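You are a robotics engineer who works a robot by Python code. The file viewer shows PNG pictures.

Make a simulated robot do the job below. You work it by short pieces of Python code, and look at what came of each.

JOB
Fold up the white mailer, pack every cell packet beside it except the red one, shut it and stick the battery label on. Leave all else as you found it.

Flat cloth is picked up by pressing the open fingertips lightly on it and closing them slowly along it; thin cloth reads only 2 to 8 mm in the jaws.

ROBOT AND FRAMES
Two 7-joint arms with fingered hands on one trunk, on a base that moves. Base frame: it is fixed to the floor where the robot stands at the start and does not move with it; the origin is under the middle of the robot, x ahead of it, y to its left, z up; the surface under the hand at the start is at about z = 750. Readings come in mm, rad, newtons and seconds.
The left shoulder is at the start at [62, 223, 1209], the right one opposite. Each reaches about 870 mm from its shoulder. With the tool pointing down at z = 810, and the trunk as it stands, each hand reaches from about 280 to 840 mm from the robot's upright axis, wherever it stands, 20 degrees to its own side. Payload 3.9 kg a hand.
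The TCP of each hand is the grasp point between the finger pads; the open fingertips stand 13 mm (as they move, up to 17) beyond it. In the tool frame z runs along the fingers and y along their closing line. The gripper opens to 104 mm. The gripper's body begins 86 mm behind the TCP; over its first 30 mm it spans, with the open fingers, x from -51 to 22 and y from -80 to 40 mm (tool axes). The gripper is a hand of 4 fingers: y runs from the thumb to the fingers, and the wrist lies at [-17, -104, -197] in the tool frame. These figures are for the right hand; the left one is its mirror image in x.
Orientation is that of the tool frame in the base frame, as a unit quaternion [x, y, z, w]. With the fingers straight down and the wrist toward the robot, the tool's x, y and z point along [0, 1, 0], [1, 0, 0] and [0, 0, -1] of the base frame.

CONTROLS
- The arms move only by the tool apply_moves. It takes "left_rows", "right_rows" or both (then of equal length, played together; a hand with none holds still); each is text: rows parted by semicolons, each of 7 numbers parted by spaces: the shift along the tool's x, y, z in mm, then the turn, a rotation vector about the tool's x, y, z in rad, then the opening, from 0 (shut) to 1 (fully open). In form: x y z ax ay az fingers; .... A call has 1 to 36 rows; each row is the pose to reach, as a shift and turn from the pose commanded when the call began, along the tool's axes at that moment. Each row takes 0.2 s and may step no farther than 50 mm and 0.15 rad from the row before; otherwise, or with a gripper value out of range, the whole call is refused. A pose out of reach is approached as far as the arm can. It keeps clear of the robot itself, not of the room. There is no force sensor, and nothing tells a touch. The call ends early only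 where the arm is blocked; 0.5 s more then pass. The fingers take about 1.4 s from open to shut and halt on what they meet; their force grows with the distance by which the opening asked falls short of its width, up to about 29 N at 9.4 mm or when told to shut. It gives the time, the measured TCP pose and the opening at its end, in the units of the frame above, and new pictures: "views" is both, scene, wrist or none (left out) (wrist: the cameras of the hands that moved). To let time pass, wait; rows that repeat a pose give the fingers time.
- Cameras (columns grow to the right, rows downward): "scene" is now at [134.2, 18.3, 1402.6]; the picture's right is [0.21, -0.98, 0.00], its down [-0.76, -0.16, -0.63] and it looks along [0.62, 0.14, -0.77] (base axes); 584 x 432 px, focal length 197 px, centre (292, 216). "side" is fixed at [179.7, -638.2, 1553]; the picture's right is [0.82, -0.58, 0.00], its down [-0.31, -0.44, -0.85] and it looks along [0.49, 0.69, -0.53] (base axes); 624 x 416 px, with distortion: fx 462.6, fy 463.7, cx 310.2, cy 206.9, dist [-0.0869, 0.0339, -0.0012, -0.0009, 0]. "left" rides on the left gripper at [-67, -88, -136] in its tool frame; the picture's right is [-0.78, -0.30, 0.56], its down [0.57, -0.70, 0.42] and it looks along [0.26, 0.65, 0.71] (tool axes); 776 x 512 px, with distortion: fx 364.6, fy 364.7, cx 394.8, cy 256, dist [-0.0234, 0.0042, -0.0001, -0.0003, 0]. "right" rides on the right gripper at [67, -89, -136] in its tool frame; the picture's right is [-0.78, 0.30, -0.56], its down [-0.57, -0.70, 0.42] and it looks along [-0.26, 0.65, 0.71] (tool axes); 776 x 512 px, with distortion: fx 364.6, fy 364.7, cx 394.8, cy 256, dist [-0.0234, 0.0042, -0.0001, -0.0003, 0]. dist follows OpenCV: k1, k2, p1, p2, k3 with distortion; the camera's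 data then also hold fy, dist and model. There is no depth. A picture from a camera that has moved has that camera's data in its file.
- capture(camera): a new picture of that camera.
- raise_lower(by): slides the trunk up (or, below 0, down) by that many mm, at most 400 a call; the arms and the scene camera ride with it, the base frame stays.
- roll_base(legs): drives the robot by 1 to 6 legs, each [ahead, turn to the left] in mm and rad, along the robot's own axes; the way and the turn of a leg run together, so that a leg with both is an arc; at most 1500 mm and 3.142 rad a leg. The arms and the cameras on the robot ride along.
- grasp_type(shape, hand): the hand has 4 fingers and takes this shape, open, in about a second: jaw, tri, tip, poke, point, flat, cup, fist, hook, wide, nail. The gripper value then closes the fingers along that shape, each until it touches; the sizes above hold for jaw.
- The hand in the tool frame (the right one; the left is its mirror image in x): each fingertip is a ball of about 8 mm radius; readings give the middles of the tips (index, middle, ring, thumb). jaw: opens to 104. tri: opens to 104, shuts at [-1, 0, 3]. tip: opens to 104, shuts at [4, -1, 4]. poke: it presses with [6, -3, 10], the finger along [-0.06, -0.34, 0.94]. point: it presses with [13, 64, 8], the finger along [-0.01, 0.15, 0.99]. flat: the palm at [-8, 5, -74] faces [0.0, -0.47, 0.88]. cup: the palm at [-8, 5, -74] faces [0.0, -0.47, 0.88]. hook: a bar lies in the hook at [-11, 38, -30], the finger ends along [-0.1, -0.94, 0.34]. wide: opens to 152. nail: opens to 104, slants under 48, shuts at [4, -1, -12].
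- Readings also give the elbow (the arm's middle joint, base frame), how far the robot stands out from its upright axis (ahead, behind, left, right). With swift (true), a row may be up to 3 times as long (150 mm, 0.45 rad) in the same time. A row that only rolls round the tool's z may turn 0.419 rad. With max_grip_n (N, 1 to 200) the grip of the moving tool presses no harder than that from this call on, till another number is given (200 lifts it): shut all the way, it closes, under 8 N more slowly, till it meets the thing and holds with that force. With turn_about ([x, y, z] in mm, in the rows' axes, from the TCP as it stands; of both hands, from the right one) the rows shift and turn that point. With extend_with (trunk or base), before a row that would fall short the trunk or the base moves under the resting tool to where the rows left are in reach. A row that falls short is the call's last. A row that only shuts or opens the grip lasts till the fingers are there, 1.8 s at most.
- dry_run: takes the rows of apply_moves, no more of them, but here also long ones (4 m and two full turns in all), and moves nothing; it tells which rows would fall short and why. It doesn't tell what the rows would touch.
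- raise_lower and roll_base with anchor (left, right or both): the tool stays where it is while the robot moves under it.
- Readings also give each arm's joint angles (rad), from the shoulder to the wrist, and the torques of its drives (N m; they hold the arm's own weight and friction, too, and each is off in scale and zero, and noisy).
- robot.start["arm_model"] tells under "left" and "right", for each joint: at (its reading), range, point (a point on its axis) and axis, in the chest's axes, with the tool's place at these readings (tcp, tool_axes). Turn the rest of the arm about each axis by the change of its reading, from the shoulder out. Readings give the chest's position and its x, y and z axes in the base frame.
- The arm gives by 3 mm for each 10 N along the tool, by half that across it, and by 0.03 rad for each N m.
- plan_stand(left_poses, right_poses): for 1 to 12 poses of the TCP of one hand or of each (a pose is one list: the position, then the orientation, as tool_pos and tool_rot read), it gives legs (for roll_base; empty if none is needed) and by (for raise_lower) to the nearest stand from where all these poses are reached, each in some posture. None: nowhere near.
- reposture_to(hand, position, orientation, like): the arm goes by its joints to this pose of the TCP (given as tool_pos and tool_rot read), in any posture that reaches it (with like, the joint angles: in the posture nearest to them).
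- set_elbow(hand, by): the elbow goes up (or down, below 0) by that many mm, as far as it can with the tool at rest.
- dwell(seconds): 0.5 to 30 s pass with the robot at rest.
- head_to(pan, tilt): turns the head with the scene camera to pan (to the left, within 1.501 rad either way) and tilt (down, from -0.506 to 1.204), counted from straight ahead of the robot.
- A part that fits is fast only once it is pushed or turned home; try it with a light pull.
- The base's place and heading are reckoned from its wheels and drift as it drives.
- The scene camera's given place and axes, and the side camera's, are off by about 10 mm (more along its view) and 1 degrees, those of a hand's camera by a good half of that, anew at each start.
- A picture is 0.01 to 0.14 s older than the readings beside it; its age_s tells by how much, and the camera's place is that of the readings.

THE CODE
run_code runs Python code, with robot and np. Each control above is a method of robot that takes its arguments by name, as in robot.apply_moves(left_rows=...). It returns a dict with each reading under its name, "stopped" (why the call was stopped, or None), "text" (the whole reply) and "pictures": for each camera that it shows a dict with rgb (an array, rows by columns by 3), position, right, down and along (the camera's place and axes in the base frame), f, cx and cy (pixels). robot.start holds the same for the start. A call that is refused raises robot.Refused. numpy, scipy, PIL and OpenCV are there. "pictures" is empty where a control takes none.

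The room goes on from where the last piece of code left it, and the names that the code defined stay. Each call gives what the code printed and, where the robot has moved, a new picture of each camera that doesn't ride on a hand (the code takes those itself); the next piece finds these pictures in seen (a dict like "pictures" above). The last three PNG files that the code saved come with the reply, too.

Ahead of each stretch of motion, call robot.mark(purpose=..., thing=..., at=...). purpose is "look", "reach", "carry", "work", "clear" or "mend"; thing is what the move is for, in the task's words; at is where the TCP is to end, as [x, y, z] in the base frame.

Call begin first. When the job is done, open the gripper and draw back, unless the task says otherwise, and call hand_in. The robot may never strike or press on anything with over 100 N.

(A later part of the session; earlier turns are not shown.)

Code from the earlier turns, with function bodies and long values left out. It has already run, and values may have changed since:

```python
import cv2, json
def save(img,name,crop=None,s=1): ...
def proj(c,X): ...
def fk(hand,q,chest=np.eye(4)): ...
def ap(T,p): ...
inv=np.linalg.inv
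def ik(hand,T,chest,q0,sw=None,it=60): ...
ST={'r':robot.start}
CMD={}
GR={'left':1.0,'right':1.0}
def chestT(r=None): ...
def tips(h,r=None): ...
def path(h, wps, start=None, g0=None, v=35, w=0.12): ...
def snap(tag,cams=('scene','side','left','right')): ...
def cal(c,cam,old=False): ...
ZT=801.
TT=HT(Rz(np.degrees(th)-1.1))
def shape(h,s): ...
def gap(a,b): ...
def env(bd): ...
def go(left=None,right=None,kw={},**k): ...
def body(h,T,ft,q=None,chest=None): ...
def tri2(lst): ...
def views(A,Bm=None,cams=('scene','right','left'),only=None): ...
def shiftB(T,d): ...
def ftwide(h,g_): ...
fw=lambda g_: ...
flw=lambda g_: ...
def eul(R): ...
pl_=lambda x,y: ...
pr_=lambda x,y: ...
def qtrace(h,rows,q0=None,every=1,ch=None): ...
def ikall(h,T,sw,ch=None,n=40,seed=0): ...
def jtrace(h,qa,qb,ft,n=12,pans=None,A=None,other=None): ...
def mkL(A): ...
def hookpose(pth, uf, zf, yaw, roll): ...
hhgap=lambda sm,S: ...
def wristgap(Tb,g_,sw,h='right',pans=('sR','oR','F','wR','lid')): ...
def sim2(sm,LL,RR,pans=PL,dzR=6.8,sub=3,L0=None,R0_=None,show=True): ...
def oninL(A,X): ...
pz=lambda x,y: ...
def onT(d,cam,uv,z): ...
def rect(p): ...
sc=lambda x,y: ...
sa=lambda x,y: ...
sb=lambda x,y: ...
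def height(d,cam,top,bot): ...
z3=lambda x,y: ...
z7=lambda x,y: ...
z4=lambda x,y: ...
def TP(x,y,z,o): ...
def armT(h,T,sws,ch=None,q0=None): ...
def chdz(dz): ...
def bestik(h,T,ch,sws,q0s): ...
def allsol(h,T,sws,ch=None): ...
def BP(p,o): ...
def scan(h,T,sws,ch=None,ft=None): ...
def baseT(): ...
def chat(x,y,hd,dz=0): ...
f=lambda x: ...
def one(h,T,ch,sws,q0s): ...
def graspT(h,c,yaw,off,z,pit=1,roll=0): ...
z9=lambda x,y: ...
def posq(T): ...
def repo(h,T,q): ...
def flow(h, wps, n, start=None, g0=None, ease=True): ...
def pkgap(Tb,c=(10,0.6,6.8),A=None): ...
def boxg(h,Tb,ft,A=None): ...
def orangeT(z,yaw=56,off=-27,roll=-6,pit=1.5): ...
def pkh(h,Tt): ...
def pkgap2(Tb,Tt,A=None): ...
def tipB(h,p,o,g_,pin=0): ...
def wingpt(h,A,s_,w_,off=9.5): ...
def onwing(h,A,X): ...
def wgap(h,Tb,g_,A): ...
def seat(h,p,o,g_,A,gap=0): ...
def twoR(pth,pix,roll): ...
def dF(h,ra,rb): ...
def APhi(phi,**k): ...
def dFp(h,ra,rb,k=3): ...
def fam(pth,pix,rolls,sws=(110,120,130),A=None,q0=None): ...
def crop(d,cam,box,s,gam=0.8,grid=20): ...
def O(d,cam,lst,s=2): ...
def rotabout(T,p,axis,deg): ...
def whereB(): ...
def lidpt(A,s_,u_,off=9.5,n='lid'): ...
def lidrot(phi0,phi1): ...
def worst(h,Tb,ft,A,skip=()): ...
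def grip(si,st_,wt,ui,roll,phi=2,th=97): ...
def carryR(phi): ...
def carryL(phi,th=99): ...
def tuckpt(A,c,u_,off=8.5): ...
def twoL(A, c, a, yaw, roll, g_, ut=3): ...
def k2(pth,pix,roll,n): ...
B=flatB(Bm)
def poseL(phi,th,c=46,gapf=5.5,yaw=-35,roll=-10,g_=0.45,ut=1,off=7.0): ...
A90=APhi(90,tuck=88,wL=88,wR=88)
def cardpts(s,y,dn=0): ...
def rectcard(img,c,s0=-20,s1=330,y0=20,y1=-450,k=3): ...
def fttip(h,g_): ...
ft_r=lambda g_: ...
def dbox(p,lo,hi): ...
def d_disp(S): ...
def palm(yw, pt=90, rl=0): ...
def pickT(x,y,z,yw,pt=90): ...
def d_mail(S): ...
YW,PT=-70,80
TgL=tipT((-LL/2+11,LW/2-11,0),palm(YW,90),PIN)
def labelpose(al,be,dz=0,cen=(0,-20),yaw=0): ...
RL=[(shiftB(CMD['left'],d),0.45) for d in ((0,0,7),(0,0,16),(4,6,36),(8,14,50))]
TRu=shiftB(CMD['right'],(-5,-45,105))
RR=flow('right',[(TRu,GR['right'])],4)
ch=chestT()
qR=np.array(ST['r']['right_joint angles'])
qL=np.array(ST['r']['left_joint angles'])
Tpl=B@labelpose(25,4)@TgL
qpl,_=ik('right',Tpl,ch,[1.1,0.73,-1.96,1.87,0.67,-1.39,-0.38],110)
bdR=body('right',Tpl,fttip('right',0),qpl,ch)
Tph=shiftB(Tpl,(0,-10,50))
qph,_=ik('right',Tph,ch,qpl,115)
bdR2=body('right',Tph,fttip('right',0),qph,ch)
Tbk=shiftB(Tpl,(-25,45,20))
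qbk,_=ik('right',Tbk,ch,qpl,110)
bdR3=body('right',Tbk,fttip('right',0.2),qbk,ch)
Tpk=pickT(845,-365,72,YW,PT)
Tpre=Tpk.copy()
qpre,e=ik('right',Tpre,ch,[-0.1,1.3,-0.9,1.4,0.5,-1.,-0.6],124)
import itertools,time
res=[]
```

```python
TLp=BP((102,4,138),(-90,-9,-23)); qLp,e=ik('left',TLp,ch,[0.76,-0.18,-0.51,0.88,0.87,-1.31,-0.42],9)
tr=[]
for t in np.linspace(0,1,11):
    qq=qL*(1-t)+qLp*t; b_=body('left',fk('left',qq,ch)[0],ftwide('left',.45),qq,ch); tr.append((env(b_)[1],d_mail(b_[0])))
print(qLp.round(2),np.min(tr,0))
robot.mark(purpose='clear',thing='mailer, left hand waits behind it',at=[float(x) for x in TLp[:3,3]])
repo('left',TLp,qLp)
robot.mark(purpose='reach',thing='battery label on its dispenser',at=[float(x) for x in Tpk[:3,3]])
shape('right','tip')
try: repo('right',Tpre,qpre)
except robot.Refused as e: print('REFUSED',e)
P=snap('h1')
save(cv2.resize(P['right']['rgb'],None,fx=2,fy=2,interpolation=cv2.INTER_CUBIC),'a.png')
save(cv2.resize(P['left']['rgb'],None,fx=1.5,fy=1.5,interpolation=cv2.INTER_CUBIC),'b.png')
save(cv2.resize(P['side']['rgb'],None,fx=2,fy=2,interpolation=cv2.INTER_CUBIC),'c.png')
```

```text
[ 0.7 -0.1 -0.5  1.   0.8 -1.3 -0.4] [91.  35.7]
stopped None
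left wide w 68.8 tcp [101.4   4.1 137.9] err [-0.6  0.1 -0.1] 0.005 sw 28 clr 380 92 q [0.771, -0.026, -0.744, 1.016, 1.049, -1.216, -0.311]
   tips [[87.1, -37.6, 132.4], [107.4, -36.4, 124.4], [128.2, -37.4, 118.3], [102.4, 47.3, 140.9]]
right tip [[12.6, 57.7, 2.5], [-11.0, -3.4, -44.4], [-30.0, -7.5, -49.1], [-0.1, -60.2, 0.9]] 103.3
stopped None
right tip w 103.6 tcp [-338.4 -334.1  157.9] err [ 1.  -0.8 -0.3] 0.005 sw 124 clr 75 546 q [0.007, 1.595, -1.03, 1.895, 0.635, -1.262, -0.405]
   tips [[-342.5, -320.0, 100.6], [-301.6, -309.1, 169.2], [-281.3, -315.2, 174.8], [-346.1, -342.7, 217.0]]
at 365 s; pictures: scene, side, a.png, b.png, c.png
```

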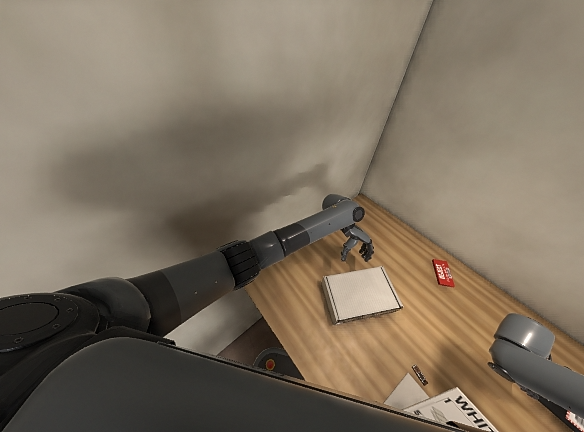

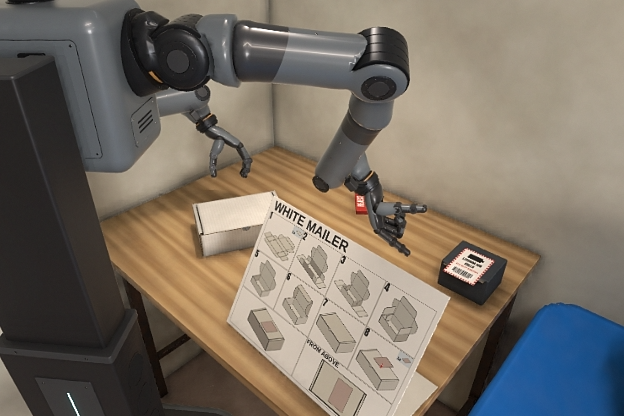

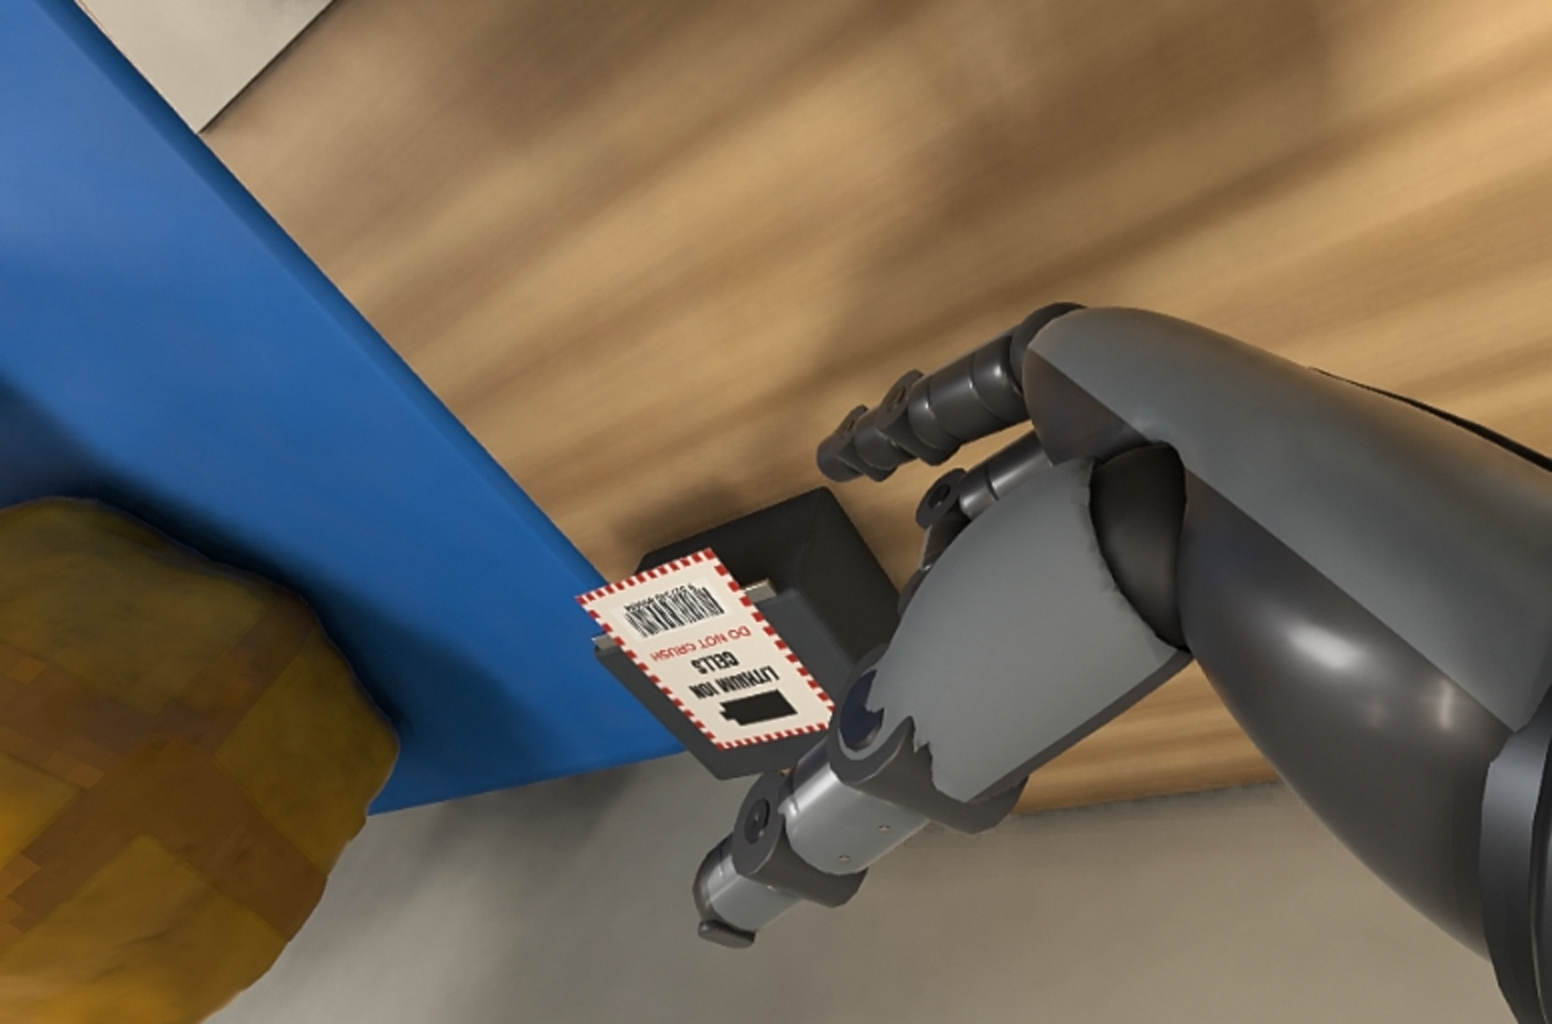

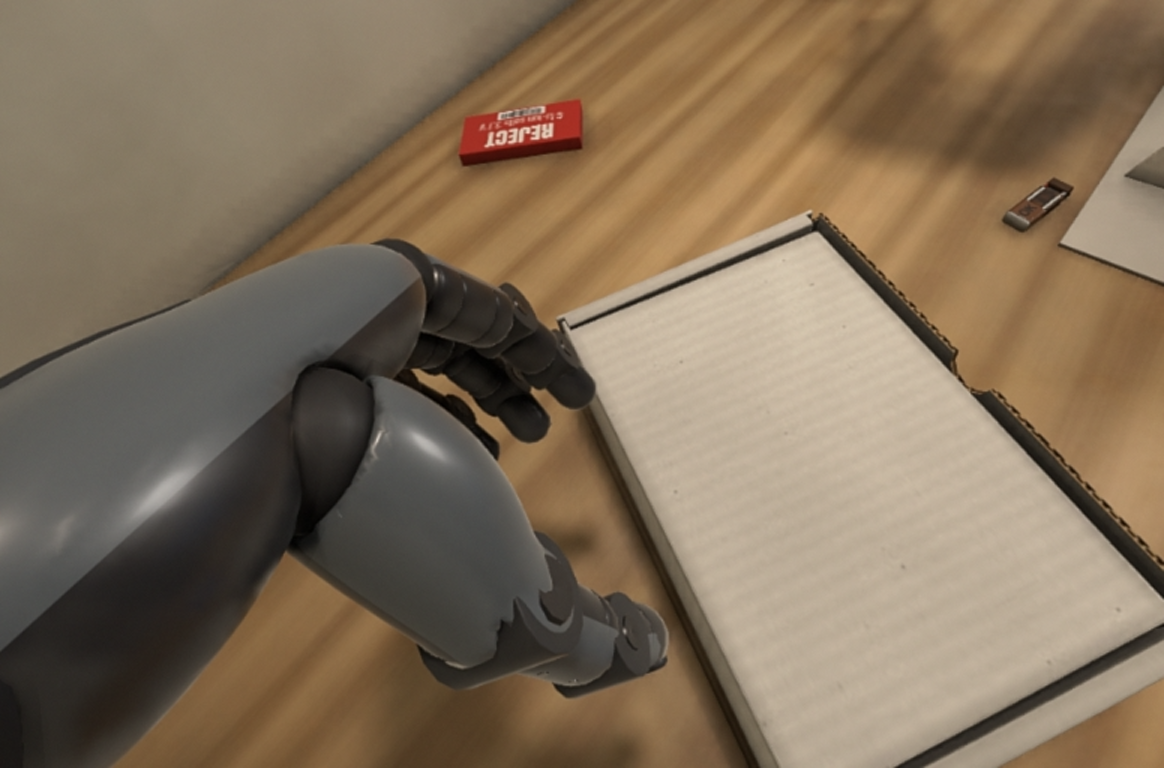

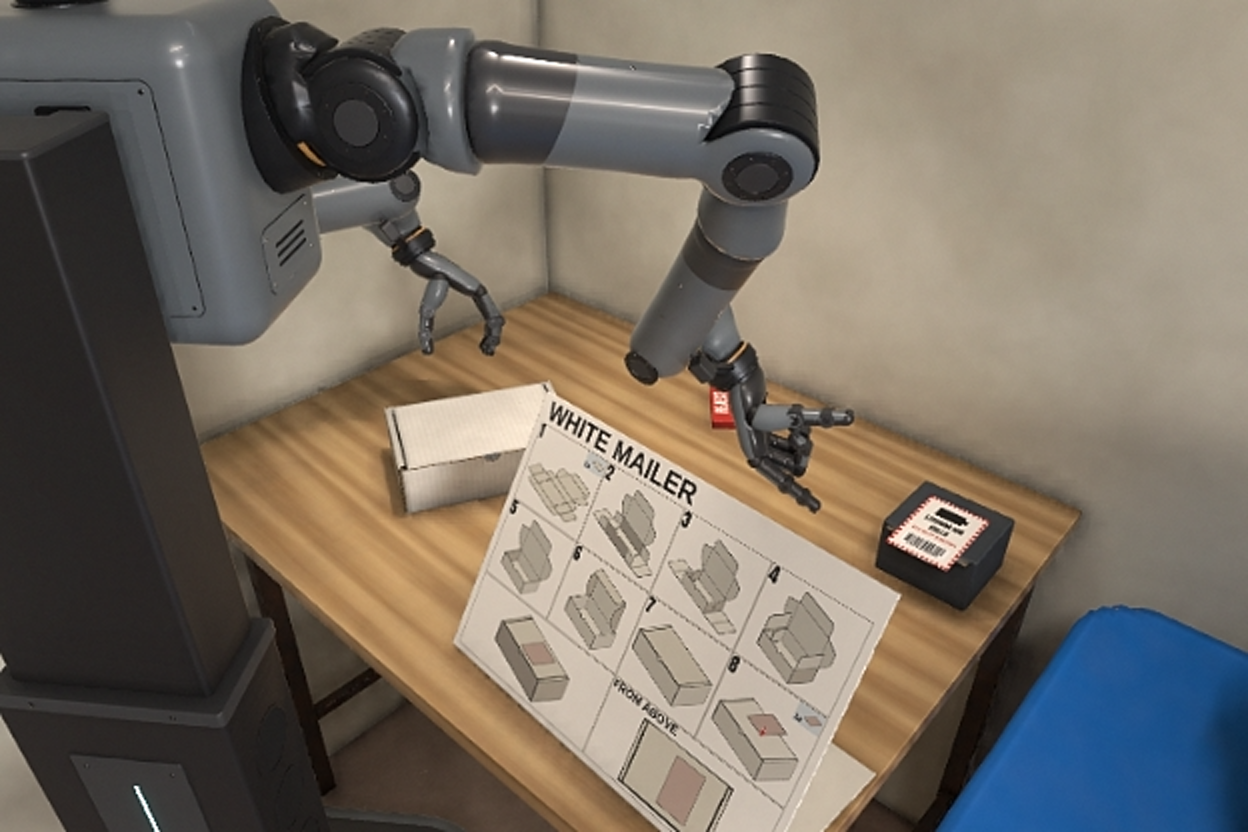

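```python
save(crop(P,'right',(270,230,470,400),7,gam=0.55,grid=10),'a.png')
c=cal(P['side'],'side')
```

```text
at 365 s; pictures: a.png
```

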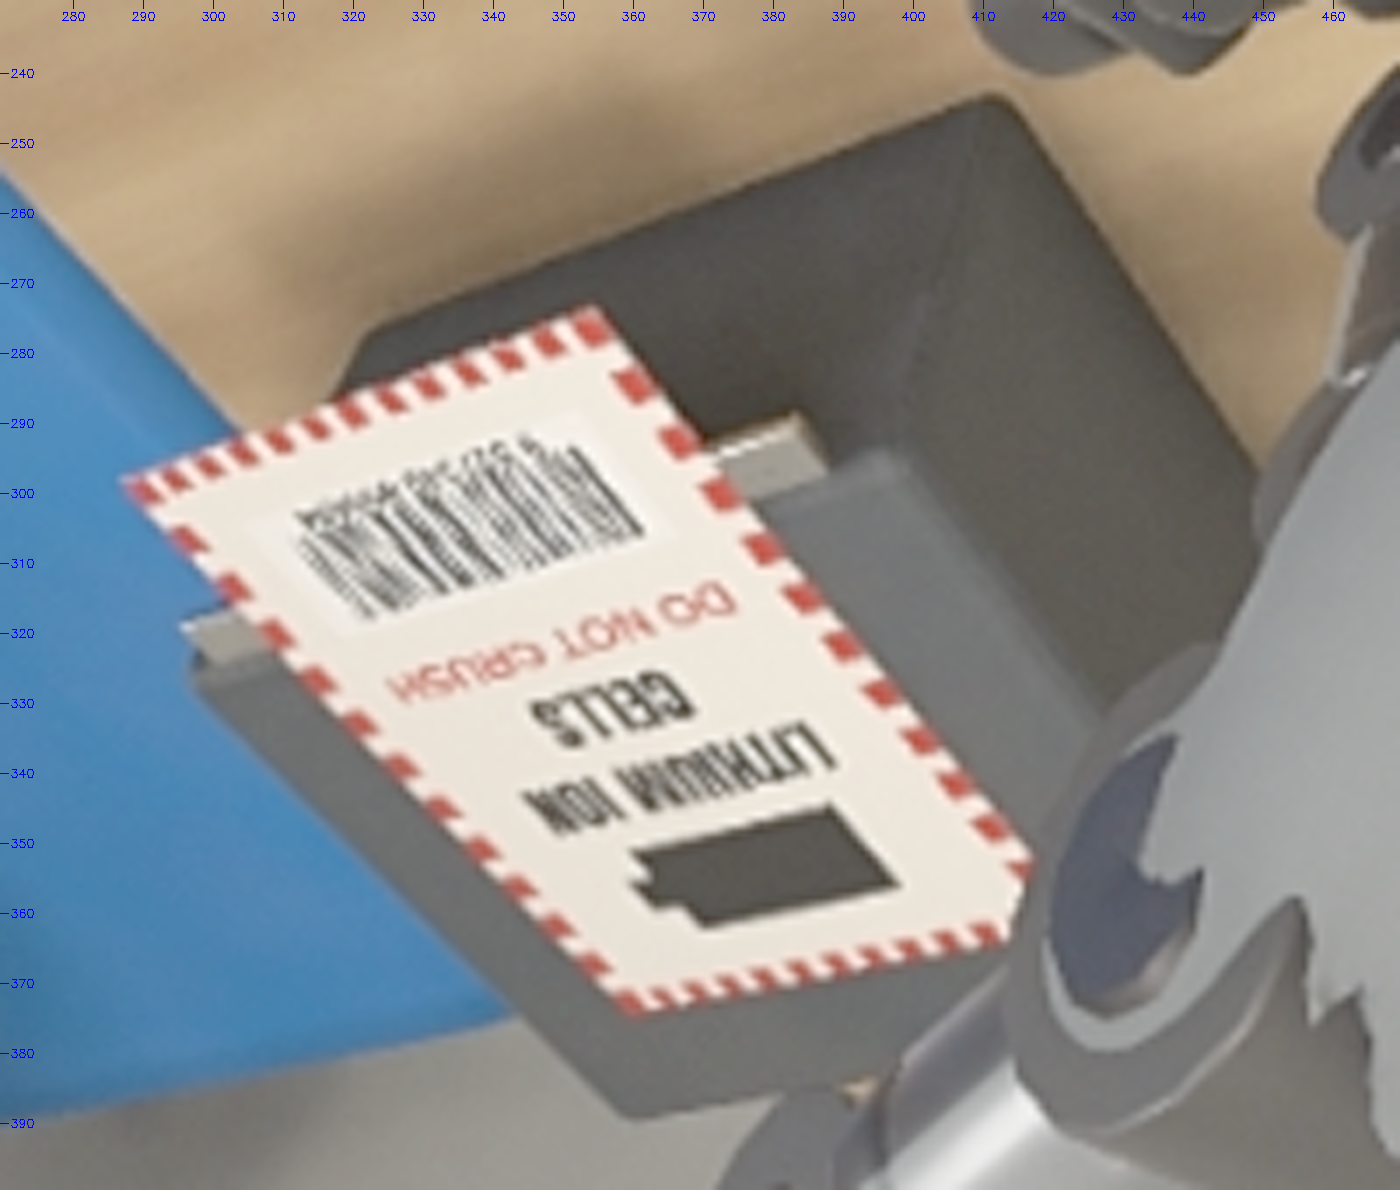

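```python
def U(x,y,x0=270,y0=230,s=7): return np.array([x0+(x+.5)/s-.5,y0+(y+.5)/s-.5])
print(height(P,'right',U(893,447),U(1000,88)))
lab={'FL':U(593,304),'FR':U(120,481),'BR':U(627,1020),'BL':U(1085,927),'plL':U(797,424),'plR':U(180,627),'blkFL':U(893,447),'blkFR':U(185,680),'blkBR':U(632,1122)}
for z in (66,71,76):
    X=onT(P,'right',list(lab.values()),z); print(z,dict(zip(lab,X.round(1).tolist())),'w %.1f l %.1f'%(np.linalg.norm(X[0]-X[1]),np.linalg.norm(X[1]-X[2])))
def Us(x,y): return np.array([430+(x+.5)/12-.5,232+(y+.5)/12-.5])
for k,uv in (('FL',Us(150,463)),('FR',Us(517,655)),('BR',Us(783,345))):
    X,rs=tri2([(P,'right',lab[k]),(P,'side',uv)]); print(k,(ap(inv(TT)@B,X)-[0,0,ZT]).round(1),rs)
print('cam',ap(inv(TT),cal(P['right'],'right')['position']).round(0),'bottom FR',onT(P,'right',[U(368,328)],0))
```

```text
(array([ 864.4, -327.6,  801. ]), array([71.1]), array([1.1, 0.3]))
66 {'FL': [834.7, -353.0], 'FR': [834.3, -432.5], 'BR': [954.8, -435.9], 'BL': [955.4, -355.6], 'plL': [860.0, -340.7], 'plR': [859.3, -444.5], 'blkFL': [867.5, -331.9], 'blkFR': [868.2, -451.7], 'blkBR': [978.4, -452.2]} w 79.4 l 120.6
71 {'FL': [831.8, -349.0], 'FR': [831.4, -426.6], 'BR': [949.1, -430.0], 'BL': [949.6, -351.6], 'plL': [856.4, -337.0], 'plR': [855.8, -438.3], 'blkFL': [863.8, -328.4], 'blkFR': [864.4, -445.4], 'blkBR': [972.1, -445.8]} w 77.6 l 117.7
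76 {'FL': [828.9, -345.0], 'FR': [828.5, -420.7], 'BR': [943.3, -424.0], 'BL': [943.8, -347.5], 'plL': [852.9, -333.3], 'plR': [852.3, -432.2], 'blkFL': [860.1, -324.9], 'blkFR': [860.7, -439.1], 'blkBR': [965.8, -439.5]} w 75.7 l 114.9
FL [ 830.6 -346.5   75.8] [1.5, 1.5]
FR [ 830.4 -423.7   74.3] [0.9, 0.9]
BR [ 944.3 -424.    77.7] [1.9, 1.9]
cam [ 711. -184. 1078.] bottom FR [[ 862.9 -443.7]]
at 365 s; pictures: none, as the robot has not moved
```

```python
def d_disp(S):
    p=ap(inv(TT),S[:,:3])-[0,0,ZT]; d=np.minimum(dbox(p,(864,-446,0),(972,-328,71)),dbox(p,(856,-438,66),(866,-337,71)))-S[:,3]; return round(float(d.min()),1),int(d.argmin())
ch=chestT()
Tpk=pickT(841,-358,73,YW,PT); T30=Tpk.copy(); T30[:3,3]+=-32*Tpk[:3,2]+[0,0,-3]
RR=flow('right',[(T30,0.33)],7)
for T,g_ in RR+[(Tpk,0.33),(Tpk,0.0)]:
    bd=body('right',T,fttip('right',g_)); print(env(bd)[2],d_disp(bd[0]),end=' | ')
robot.mark(purpose='reach',thing='battery label on its dispenser',at=[float(x) for x in Tpk[:3,3]])
go(None,RR,ftl=flw,ftr=ft_r,box=False,every=0,lim=(50,55,15))
P1=P; P=snap('h2'); print(ST['r']['right_fingertips'],(ap(inv(TT),tips('right'))-[0,0,ZT]).round(1))
save(cv2.resize(P['right']['rgb'],None,fx=2,fy=2,interpolation=cv2.INTER_CUBIC),'a.png')
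save(crop(P,'side',(330,170,520,320),6),'b.png')
```

```text
right max step 18 mm 0.000 rad
88.0 (75.8, 9) | 77.3 (64.4, 9) | 65.1 (53.2, 9) | 52.4 (43.2, 9) | 40.4 (34.5, 9) | 31.8 (30.0, 9) | 27.9 (28.7, 9) | 25.4 (8.5, 23) | 29.5 (7.2, 39) | DRY 7 ['every row is in reach']
right tip w 32.6 tcp [-377.  -372.    75.6] err [-0.7  0.9  0.3] 0.004 sw 125 clr 73 546 q [0.01, 1.361, -1.1, 1.508, 0.539, -1.084, -0.468]
   tips [[-382.6, -366.2, 58.9], [-338.7, -344.6, 88.5], [-319.1, -352.1, 92.0], [-381.3, -376.4, 98.0]]
[[8.1, 16.5, 2.3], [-10.5, -4.6, -47.5], [-30.2, -6.7, -55.4], [0.2, -23.1, 2.1]] [[ 823.7 -325.5   58.9]
 [ 825.6 -276.6   88.5]
 [ 841.5 -262.9   92. ]
 [ 833.3 -329.2   98. ]]
at 367 s; pictures: scene, side, a.png, b.png
```

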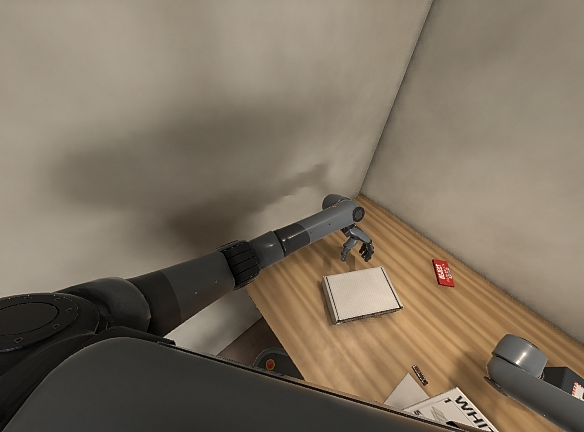

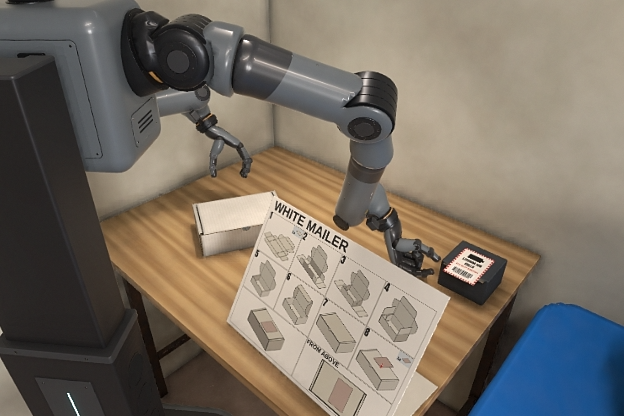

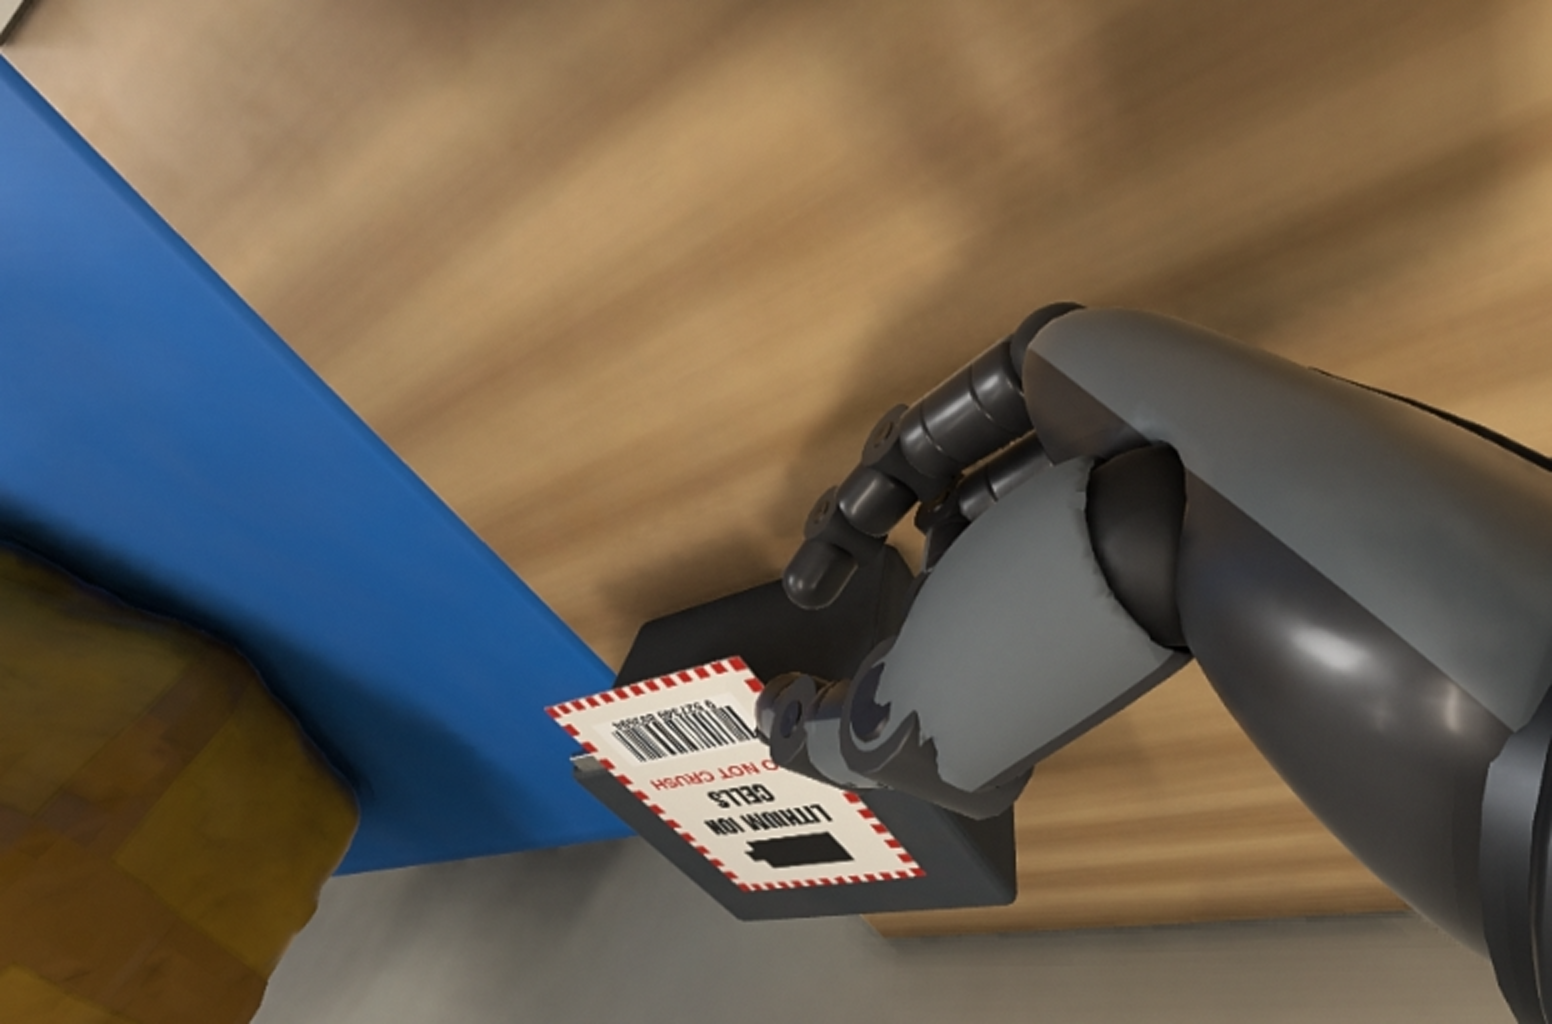

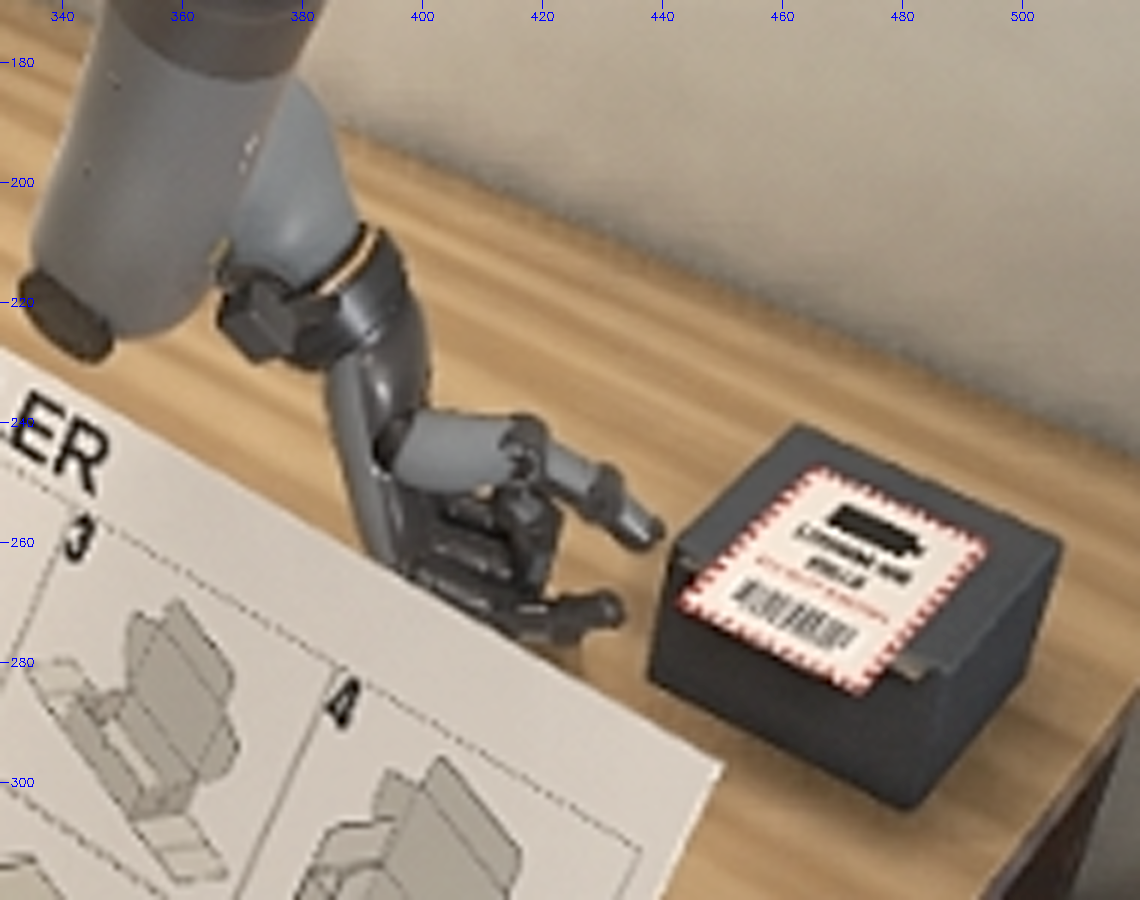

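```python
def U2(x,y): return (np.array([x,y])+.5)/2-.5
l2={'FL':U2(739,655),'FR':U2(544,708),'BR':U2(741,892),'BL':U2(928,876)}
cs=cal(P['side'],'side'); tp=tips('right')
obs_=np.array([[330+(603+.5)/6-.5,170+(608+.5)/6-.5],[330+(641+.5)/6-.5,170+(533+.5)/6-.5]]); dpx=(obs_-proj(cs,tp[[0,3]])); print('side offset px',dpx.round(1))
for k in l2:
    X,rs=tri2([(P1,'right',lab[k]),(P,'right',l2[k])]); s=str((ap(inv(TT)@B,X)-[0,0,ZT]).round(1))+str(rs)
    sd={'FL':Us(150,463),'FR':Us(517,655),'BR':Us(783,345),'BL':Us(440,183)}[k]-dpx.mean(0)
    X,rs=tri2([(P,'right',l2[k]),(P,'side',sd)]); print(k,s,(ap(inv(TT)@B,X)-[0,0,ZT]).round(1),rs)
cr=cal(P['right'],'right'); print('tips in right picture',(proj(cr,tp[[0,3]])*2+.5).round(0))
for z in (71,74): print(z,onT(P,'right',list(l2.values()),z).round(1).tolist())
```

```text
side offset px [[-0.8 -2.7]
 [-0.6 -0.8]]
FL [ 826.9 -341.7   79.5][0.4, 0.4] [ 833.8 -348.7   71.2] [0.1, 0.1]
FR [ 829.2 -420.6   75.5][0.8, 0.8] [ 832.6 -426.2   70.8] [0.8, 0.8]
BR [ 942.7 -423.    76.5][0.3, 0.3] [ 947.1 -426.4   74.1] [0.0, 0.0]
BL [ 941.7 -345.4   77.6][0.6, 0.6] [ 952.1 -350.1   71.8] [0.1, 0.1]
tips in right picture [[800. 573.]
 [776. 723.]]
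71 [[834.2, -349.0], [833.6, -427.0], [952.7, -431.3], [953.3, -350.8]]
74 [[831.6, -346.3], [831.0, -422.3], [947.2, -426.6], [947.9, -348.0]]
at 367 s; pictures: none, as the robot has not moved
```

```python
Tpk=pickT(843,-359,73,YW,PT)
RR=path('right',[(Tpk,0.28,12)])+[(Tpk,0.0)]
robot.mark(purpose='reach',thing='battery label, pinch its free corner',at=[float(x) for x in Tpk[:3,3]])
go(None,RR,kw=dict(max_grip_n=15),ftl=flw,ftr=ft_r,box=False,every=0,lim=(50,55,15))
P=snap('h3'); print(ST['r']['right_fingertips'],(ap(inv(TT),tips('right'))-[0,0,ZT]).round(1))
save(cv2.resize(P['right']['rgb'],None,fx=2,fy=2,interpolation=cv2.INTER_CUBIC),'a.png')
save(crop(P,'side',(370,190,520,320),8),'b.png')
```

```text
DRY 4 ['every row is in reach']
right tip w 0.0 tcp [-398.9 -398.4   74. ] err [-1.7  0.2  1.3] 0.005 sw 127 clr 81 546 q [0.005, 1.358, -1.103, 1.41, 0.56, -0.998, -0.518]
   tips [[-405.3, -395.8, 69.7], [-360.1, -371.3, 85.5], [-340.0, -377.6, 90.5], [-401.4, -401.2, 81.4]]
[[6.6, 3.8, 3.0], [-11.2, -3.2, -47.3], [-30.4, -6.6, -56.6], [0.0, -7.9, 2.4]] [[ 838.9 -359.6   69.7]
 [ 839.  -308.1   85.5]
 [ 854.  -293.5   90.5]
 [ 845.6 -358.7   81.4]]
at 370 s; pictures: scene, side, a.png, b.png
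```

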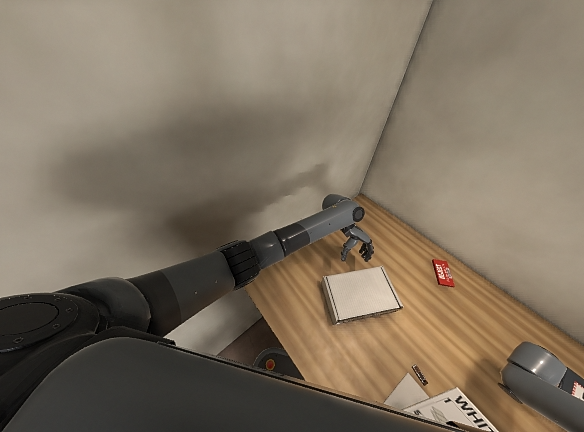

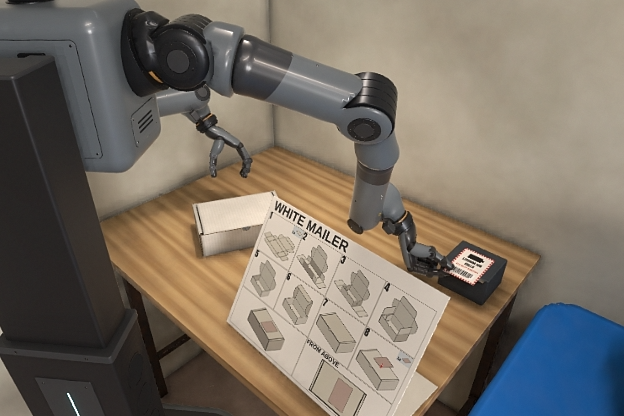

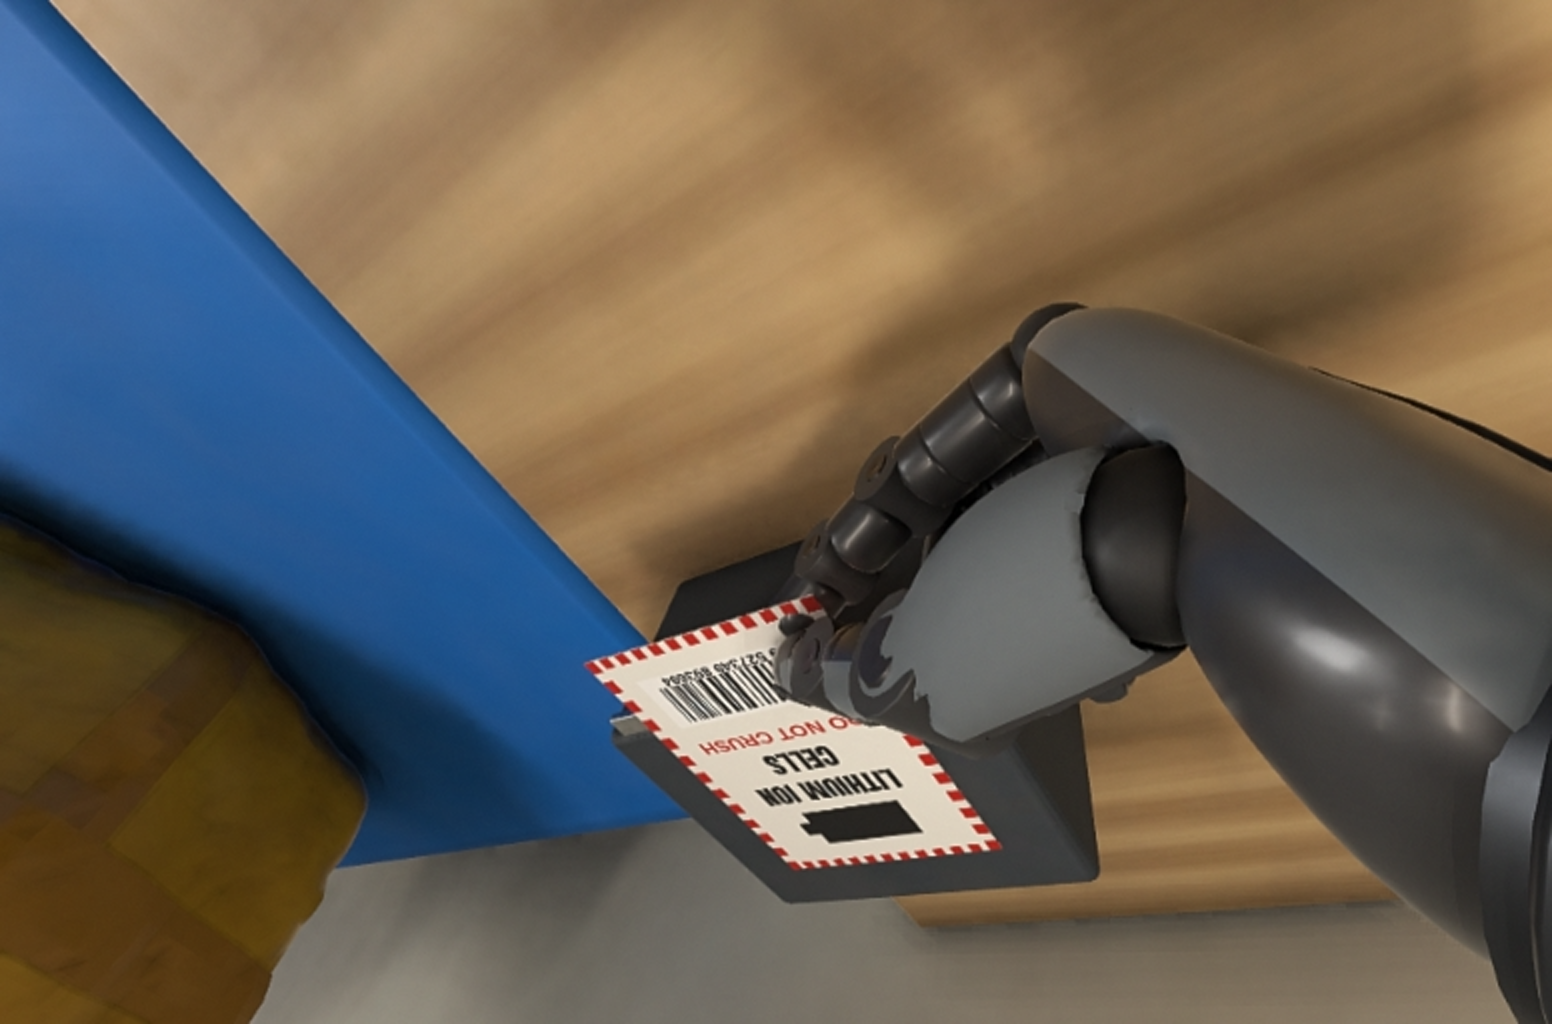

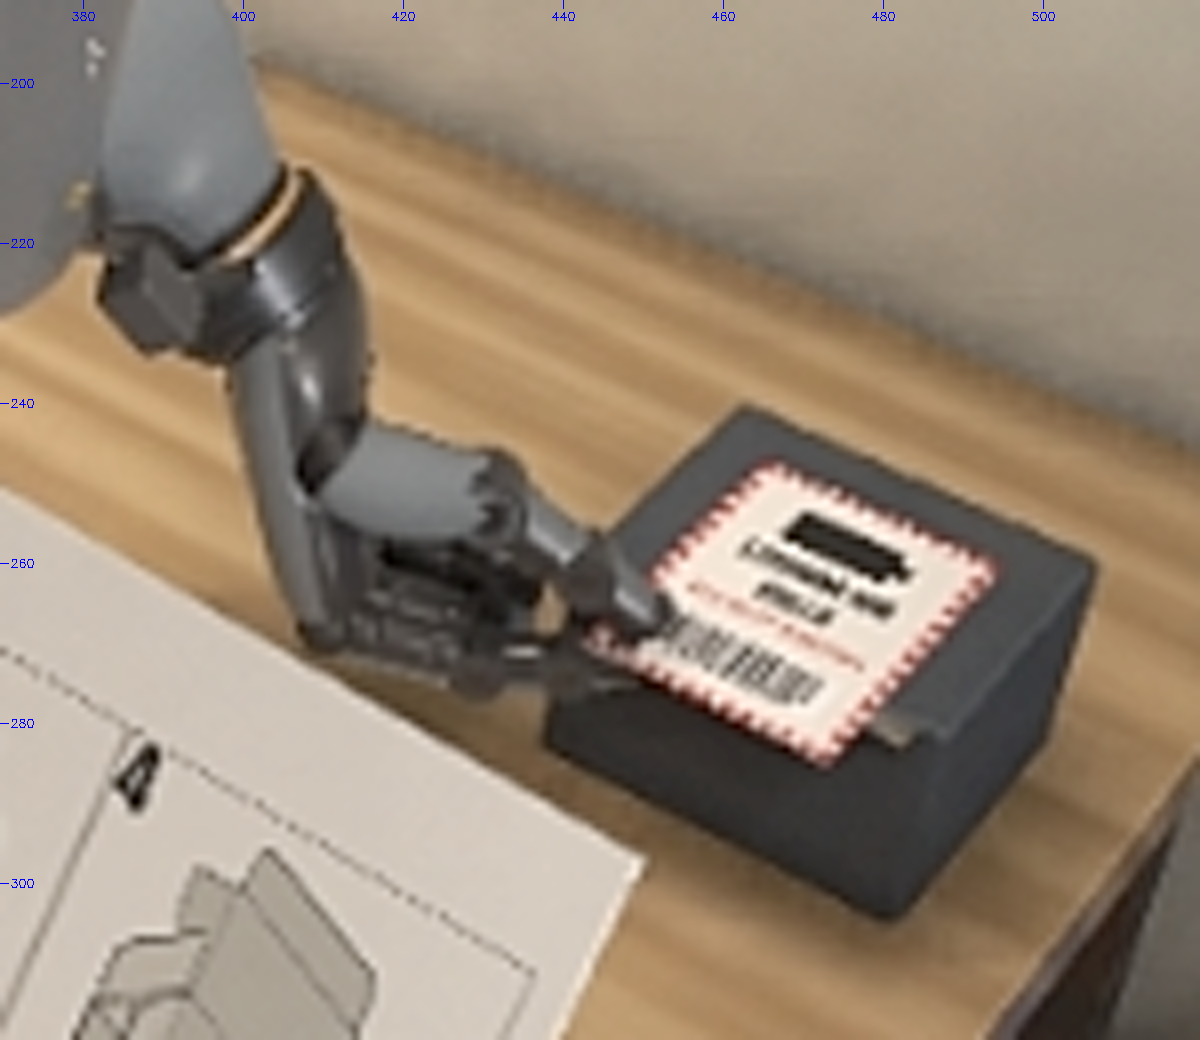

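```python
def shiftT(T,d): T=T.copy(); T[:3,3]+=TT[:3,:3]@np.array(d,float); return T
RR=[(shiftT(Tpk,d),0.0) for d in ((-1,0,3),(-3,0,7),(-6,0,12),(-9,0,18))]
robot.mark(purpose='work',thing='battery label, peel it off the dispenser',at=[float(x) for x in RR[-1][0][:3,3]])
go(None,RR,ftl=flw,ftr=ft_r,box=False,every=0,lim=(50,55,15))
P=snap('h4'); print(ST['r']['right_fingertips'],(ap(inv(TT),tips('right'))-[0,0,ZT]).round(1))
save(cv2.resize(P['right']['rgb'],None,fx=2,fy=2,interpolation=cv2.INTER_CUBIC),'a.png')
save(crop(P,'side',(370,190,520,320),8),'b.png')
```

```text
DRY 4 ['every row is in reach']
right tip w 0.0 tcp [-402.2 -390.8   91.5] err [-0.7 -0.   0.8] 0.005 sw 130 clr 82 547 q [-0.03, 1.431, -1.087, 1.517, 0.565, -1.019, -0.485]
   tips [[-408.6, -388.2, 87.6], [-356.8, -356.6, 103.8], [-338.2, -364.8, 107.9], [-403.2, -394.9, 95.0]]
[[6.5, 3.4, 3.0], [-11.4, -2.2, -57.0], [-30.7, -5.1, -63.8], [-2.0, -4.1, 3.0]] [[ 830.7 -358.9   87.6]
 [ 827.6 -298.2  103.8]
 [ 843.6 -285.8  107.9]
 [ 839.2 -357.2   95. ]]
at 372 s; pictures: scene, side, a.png, b.png
```

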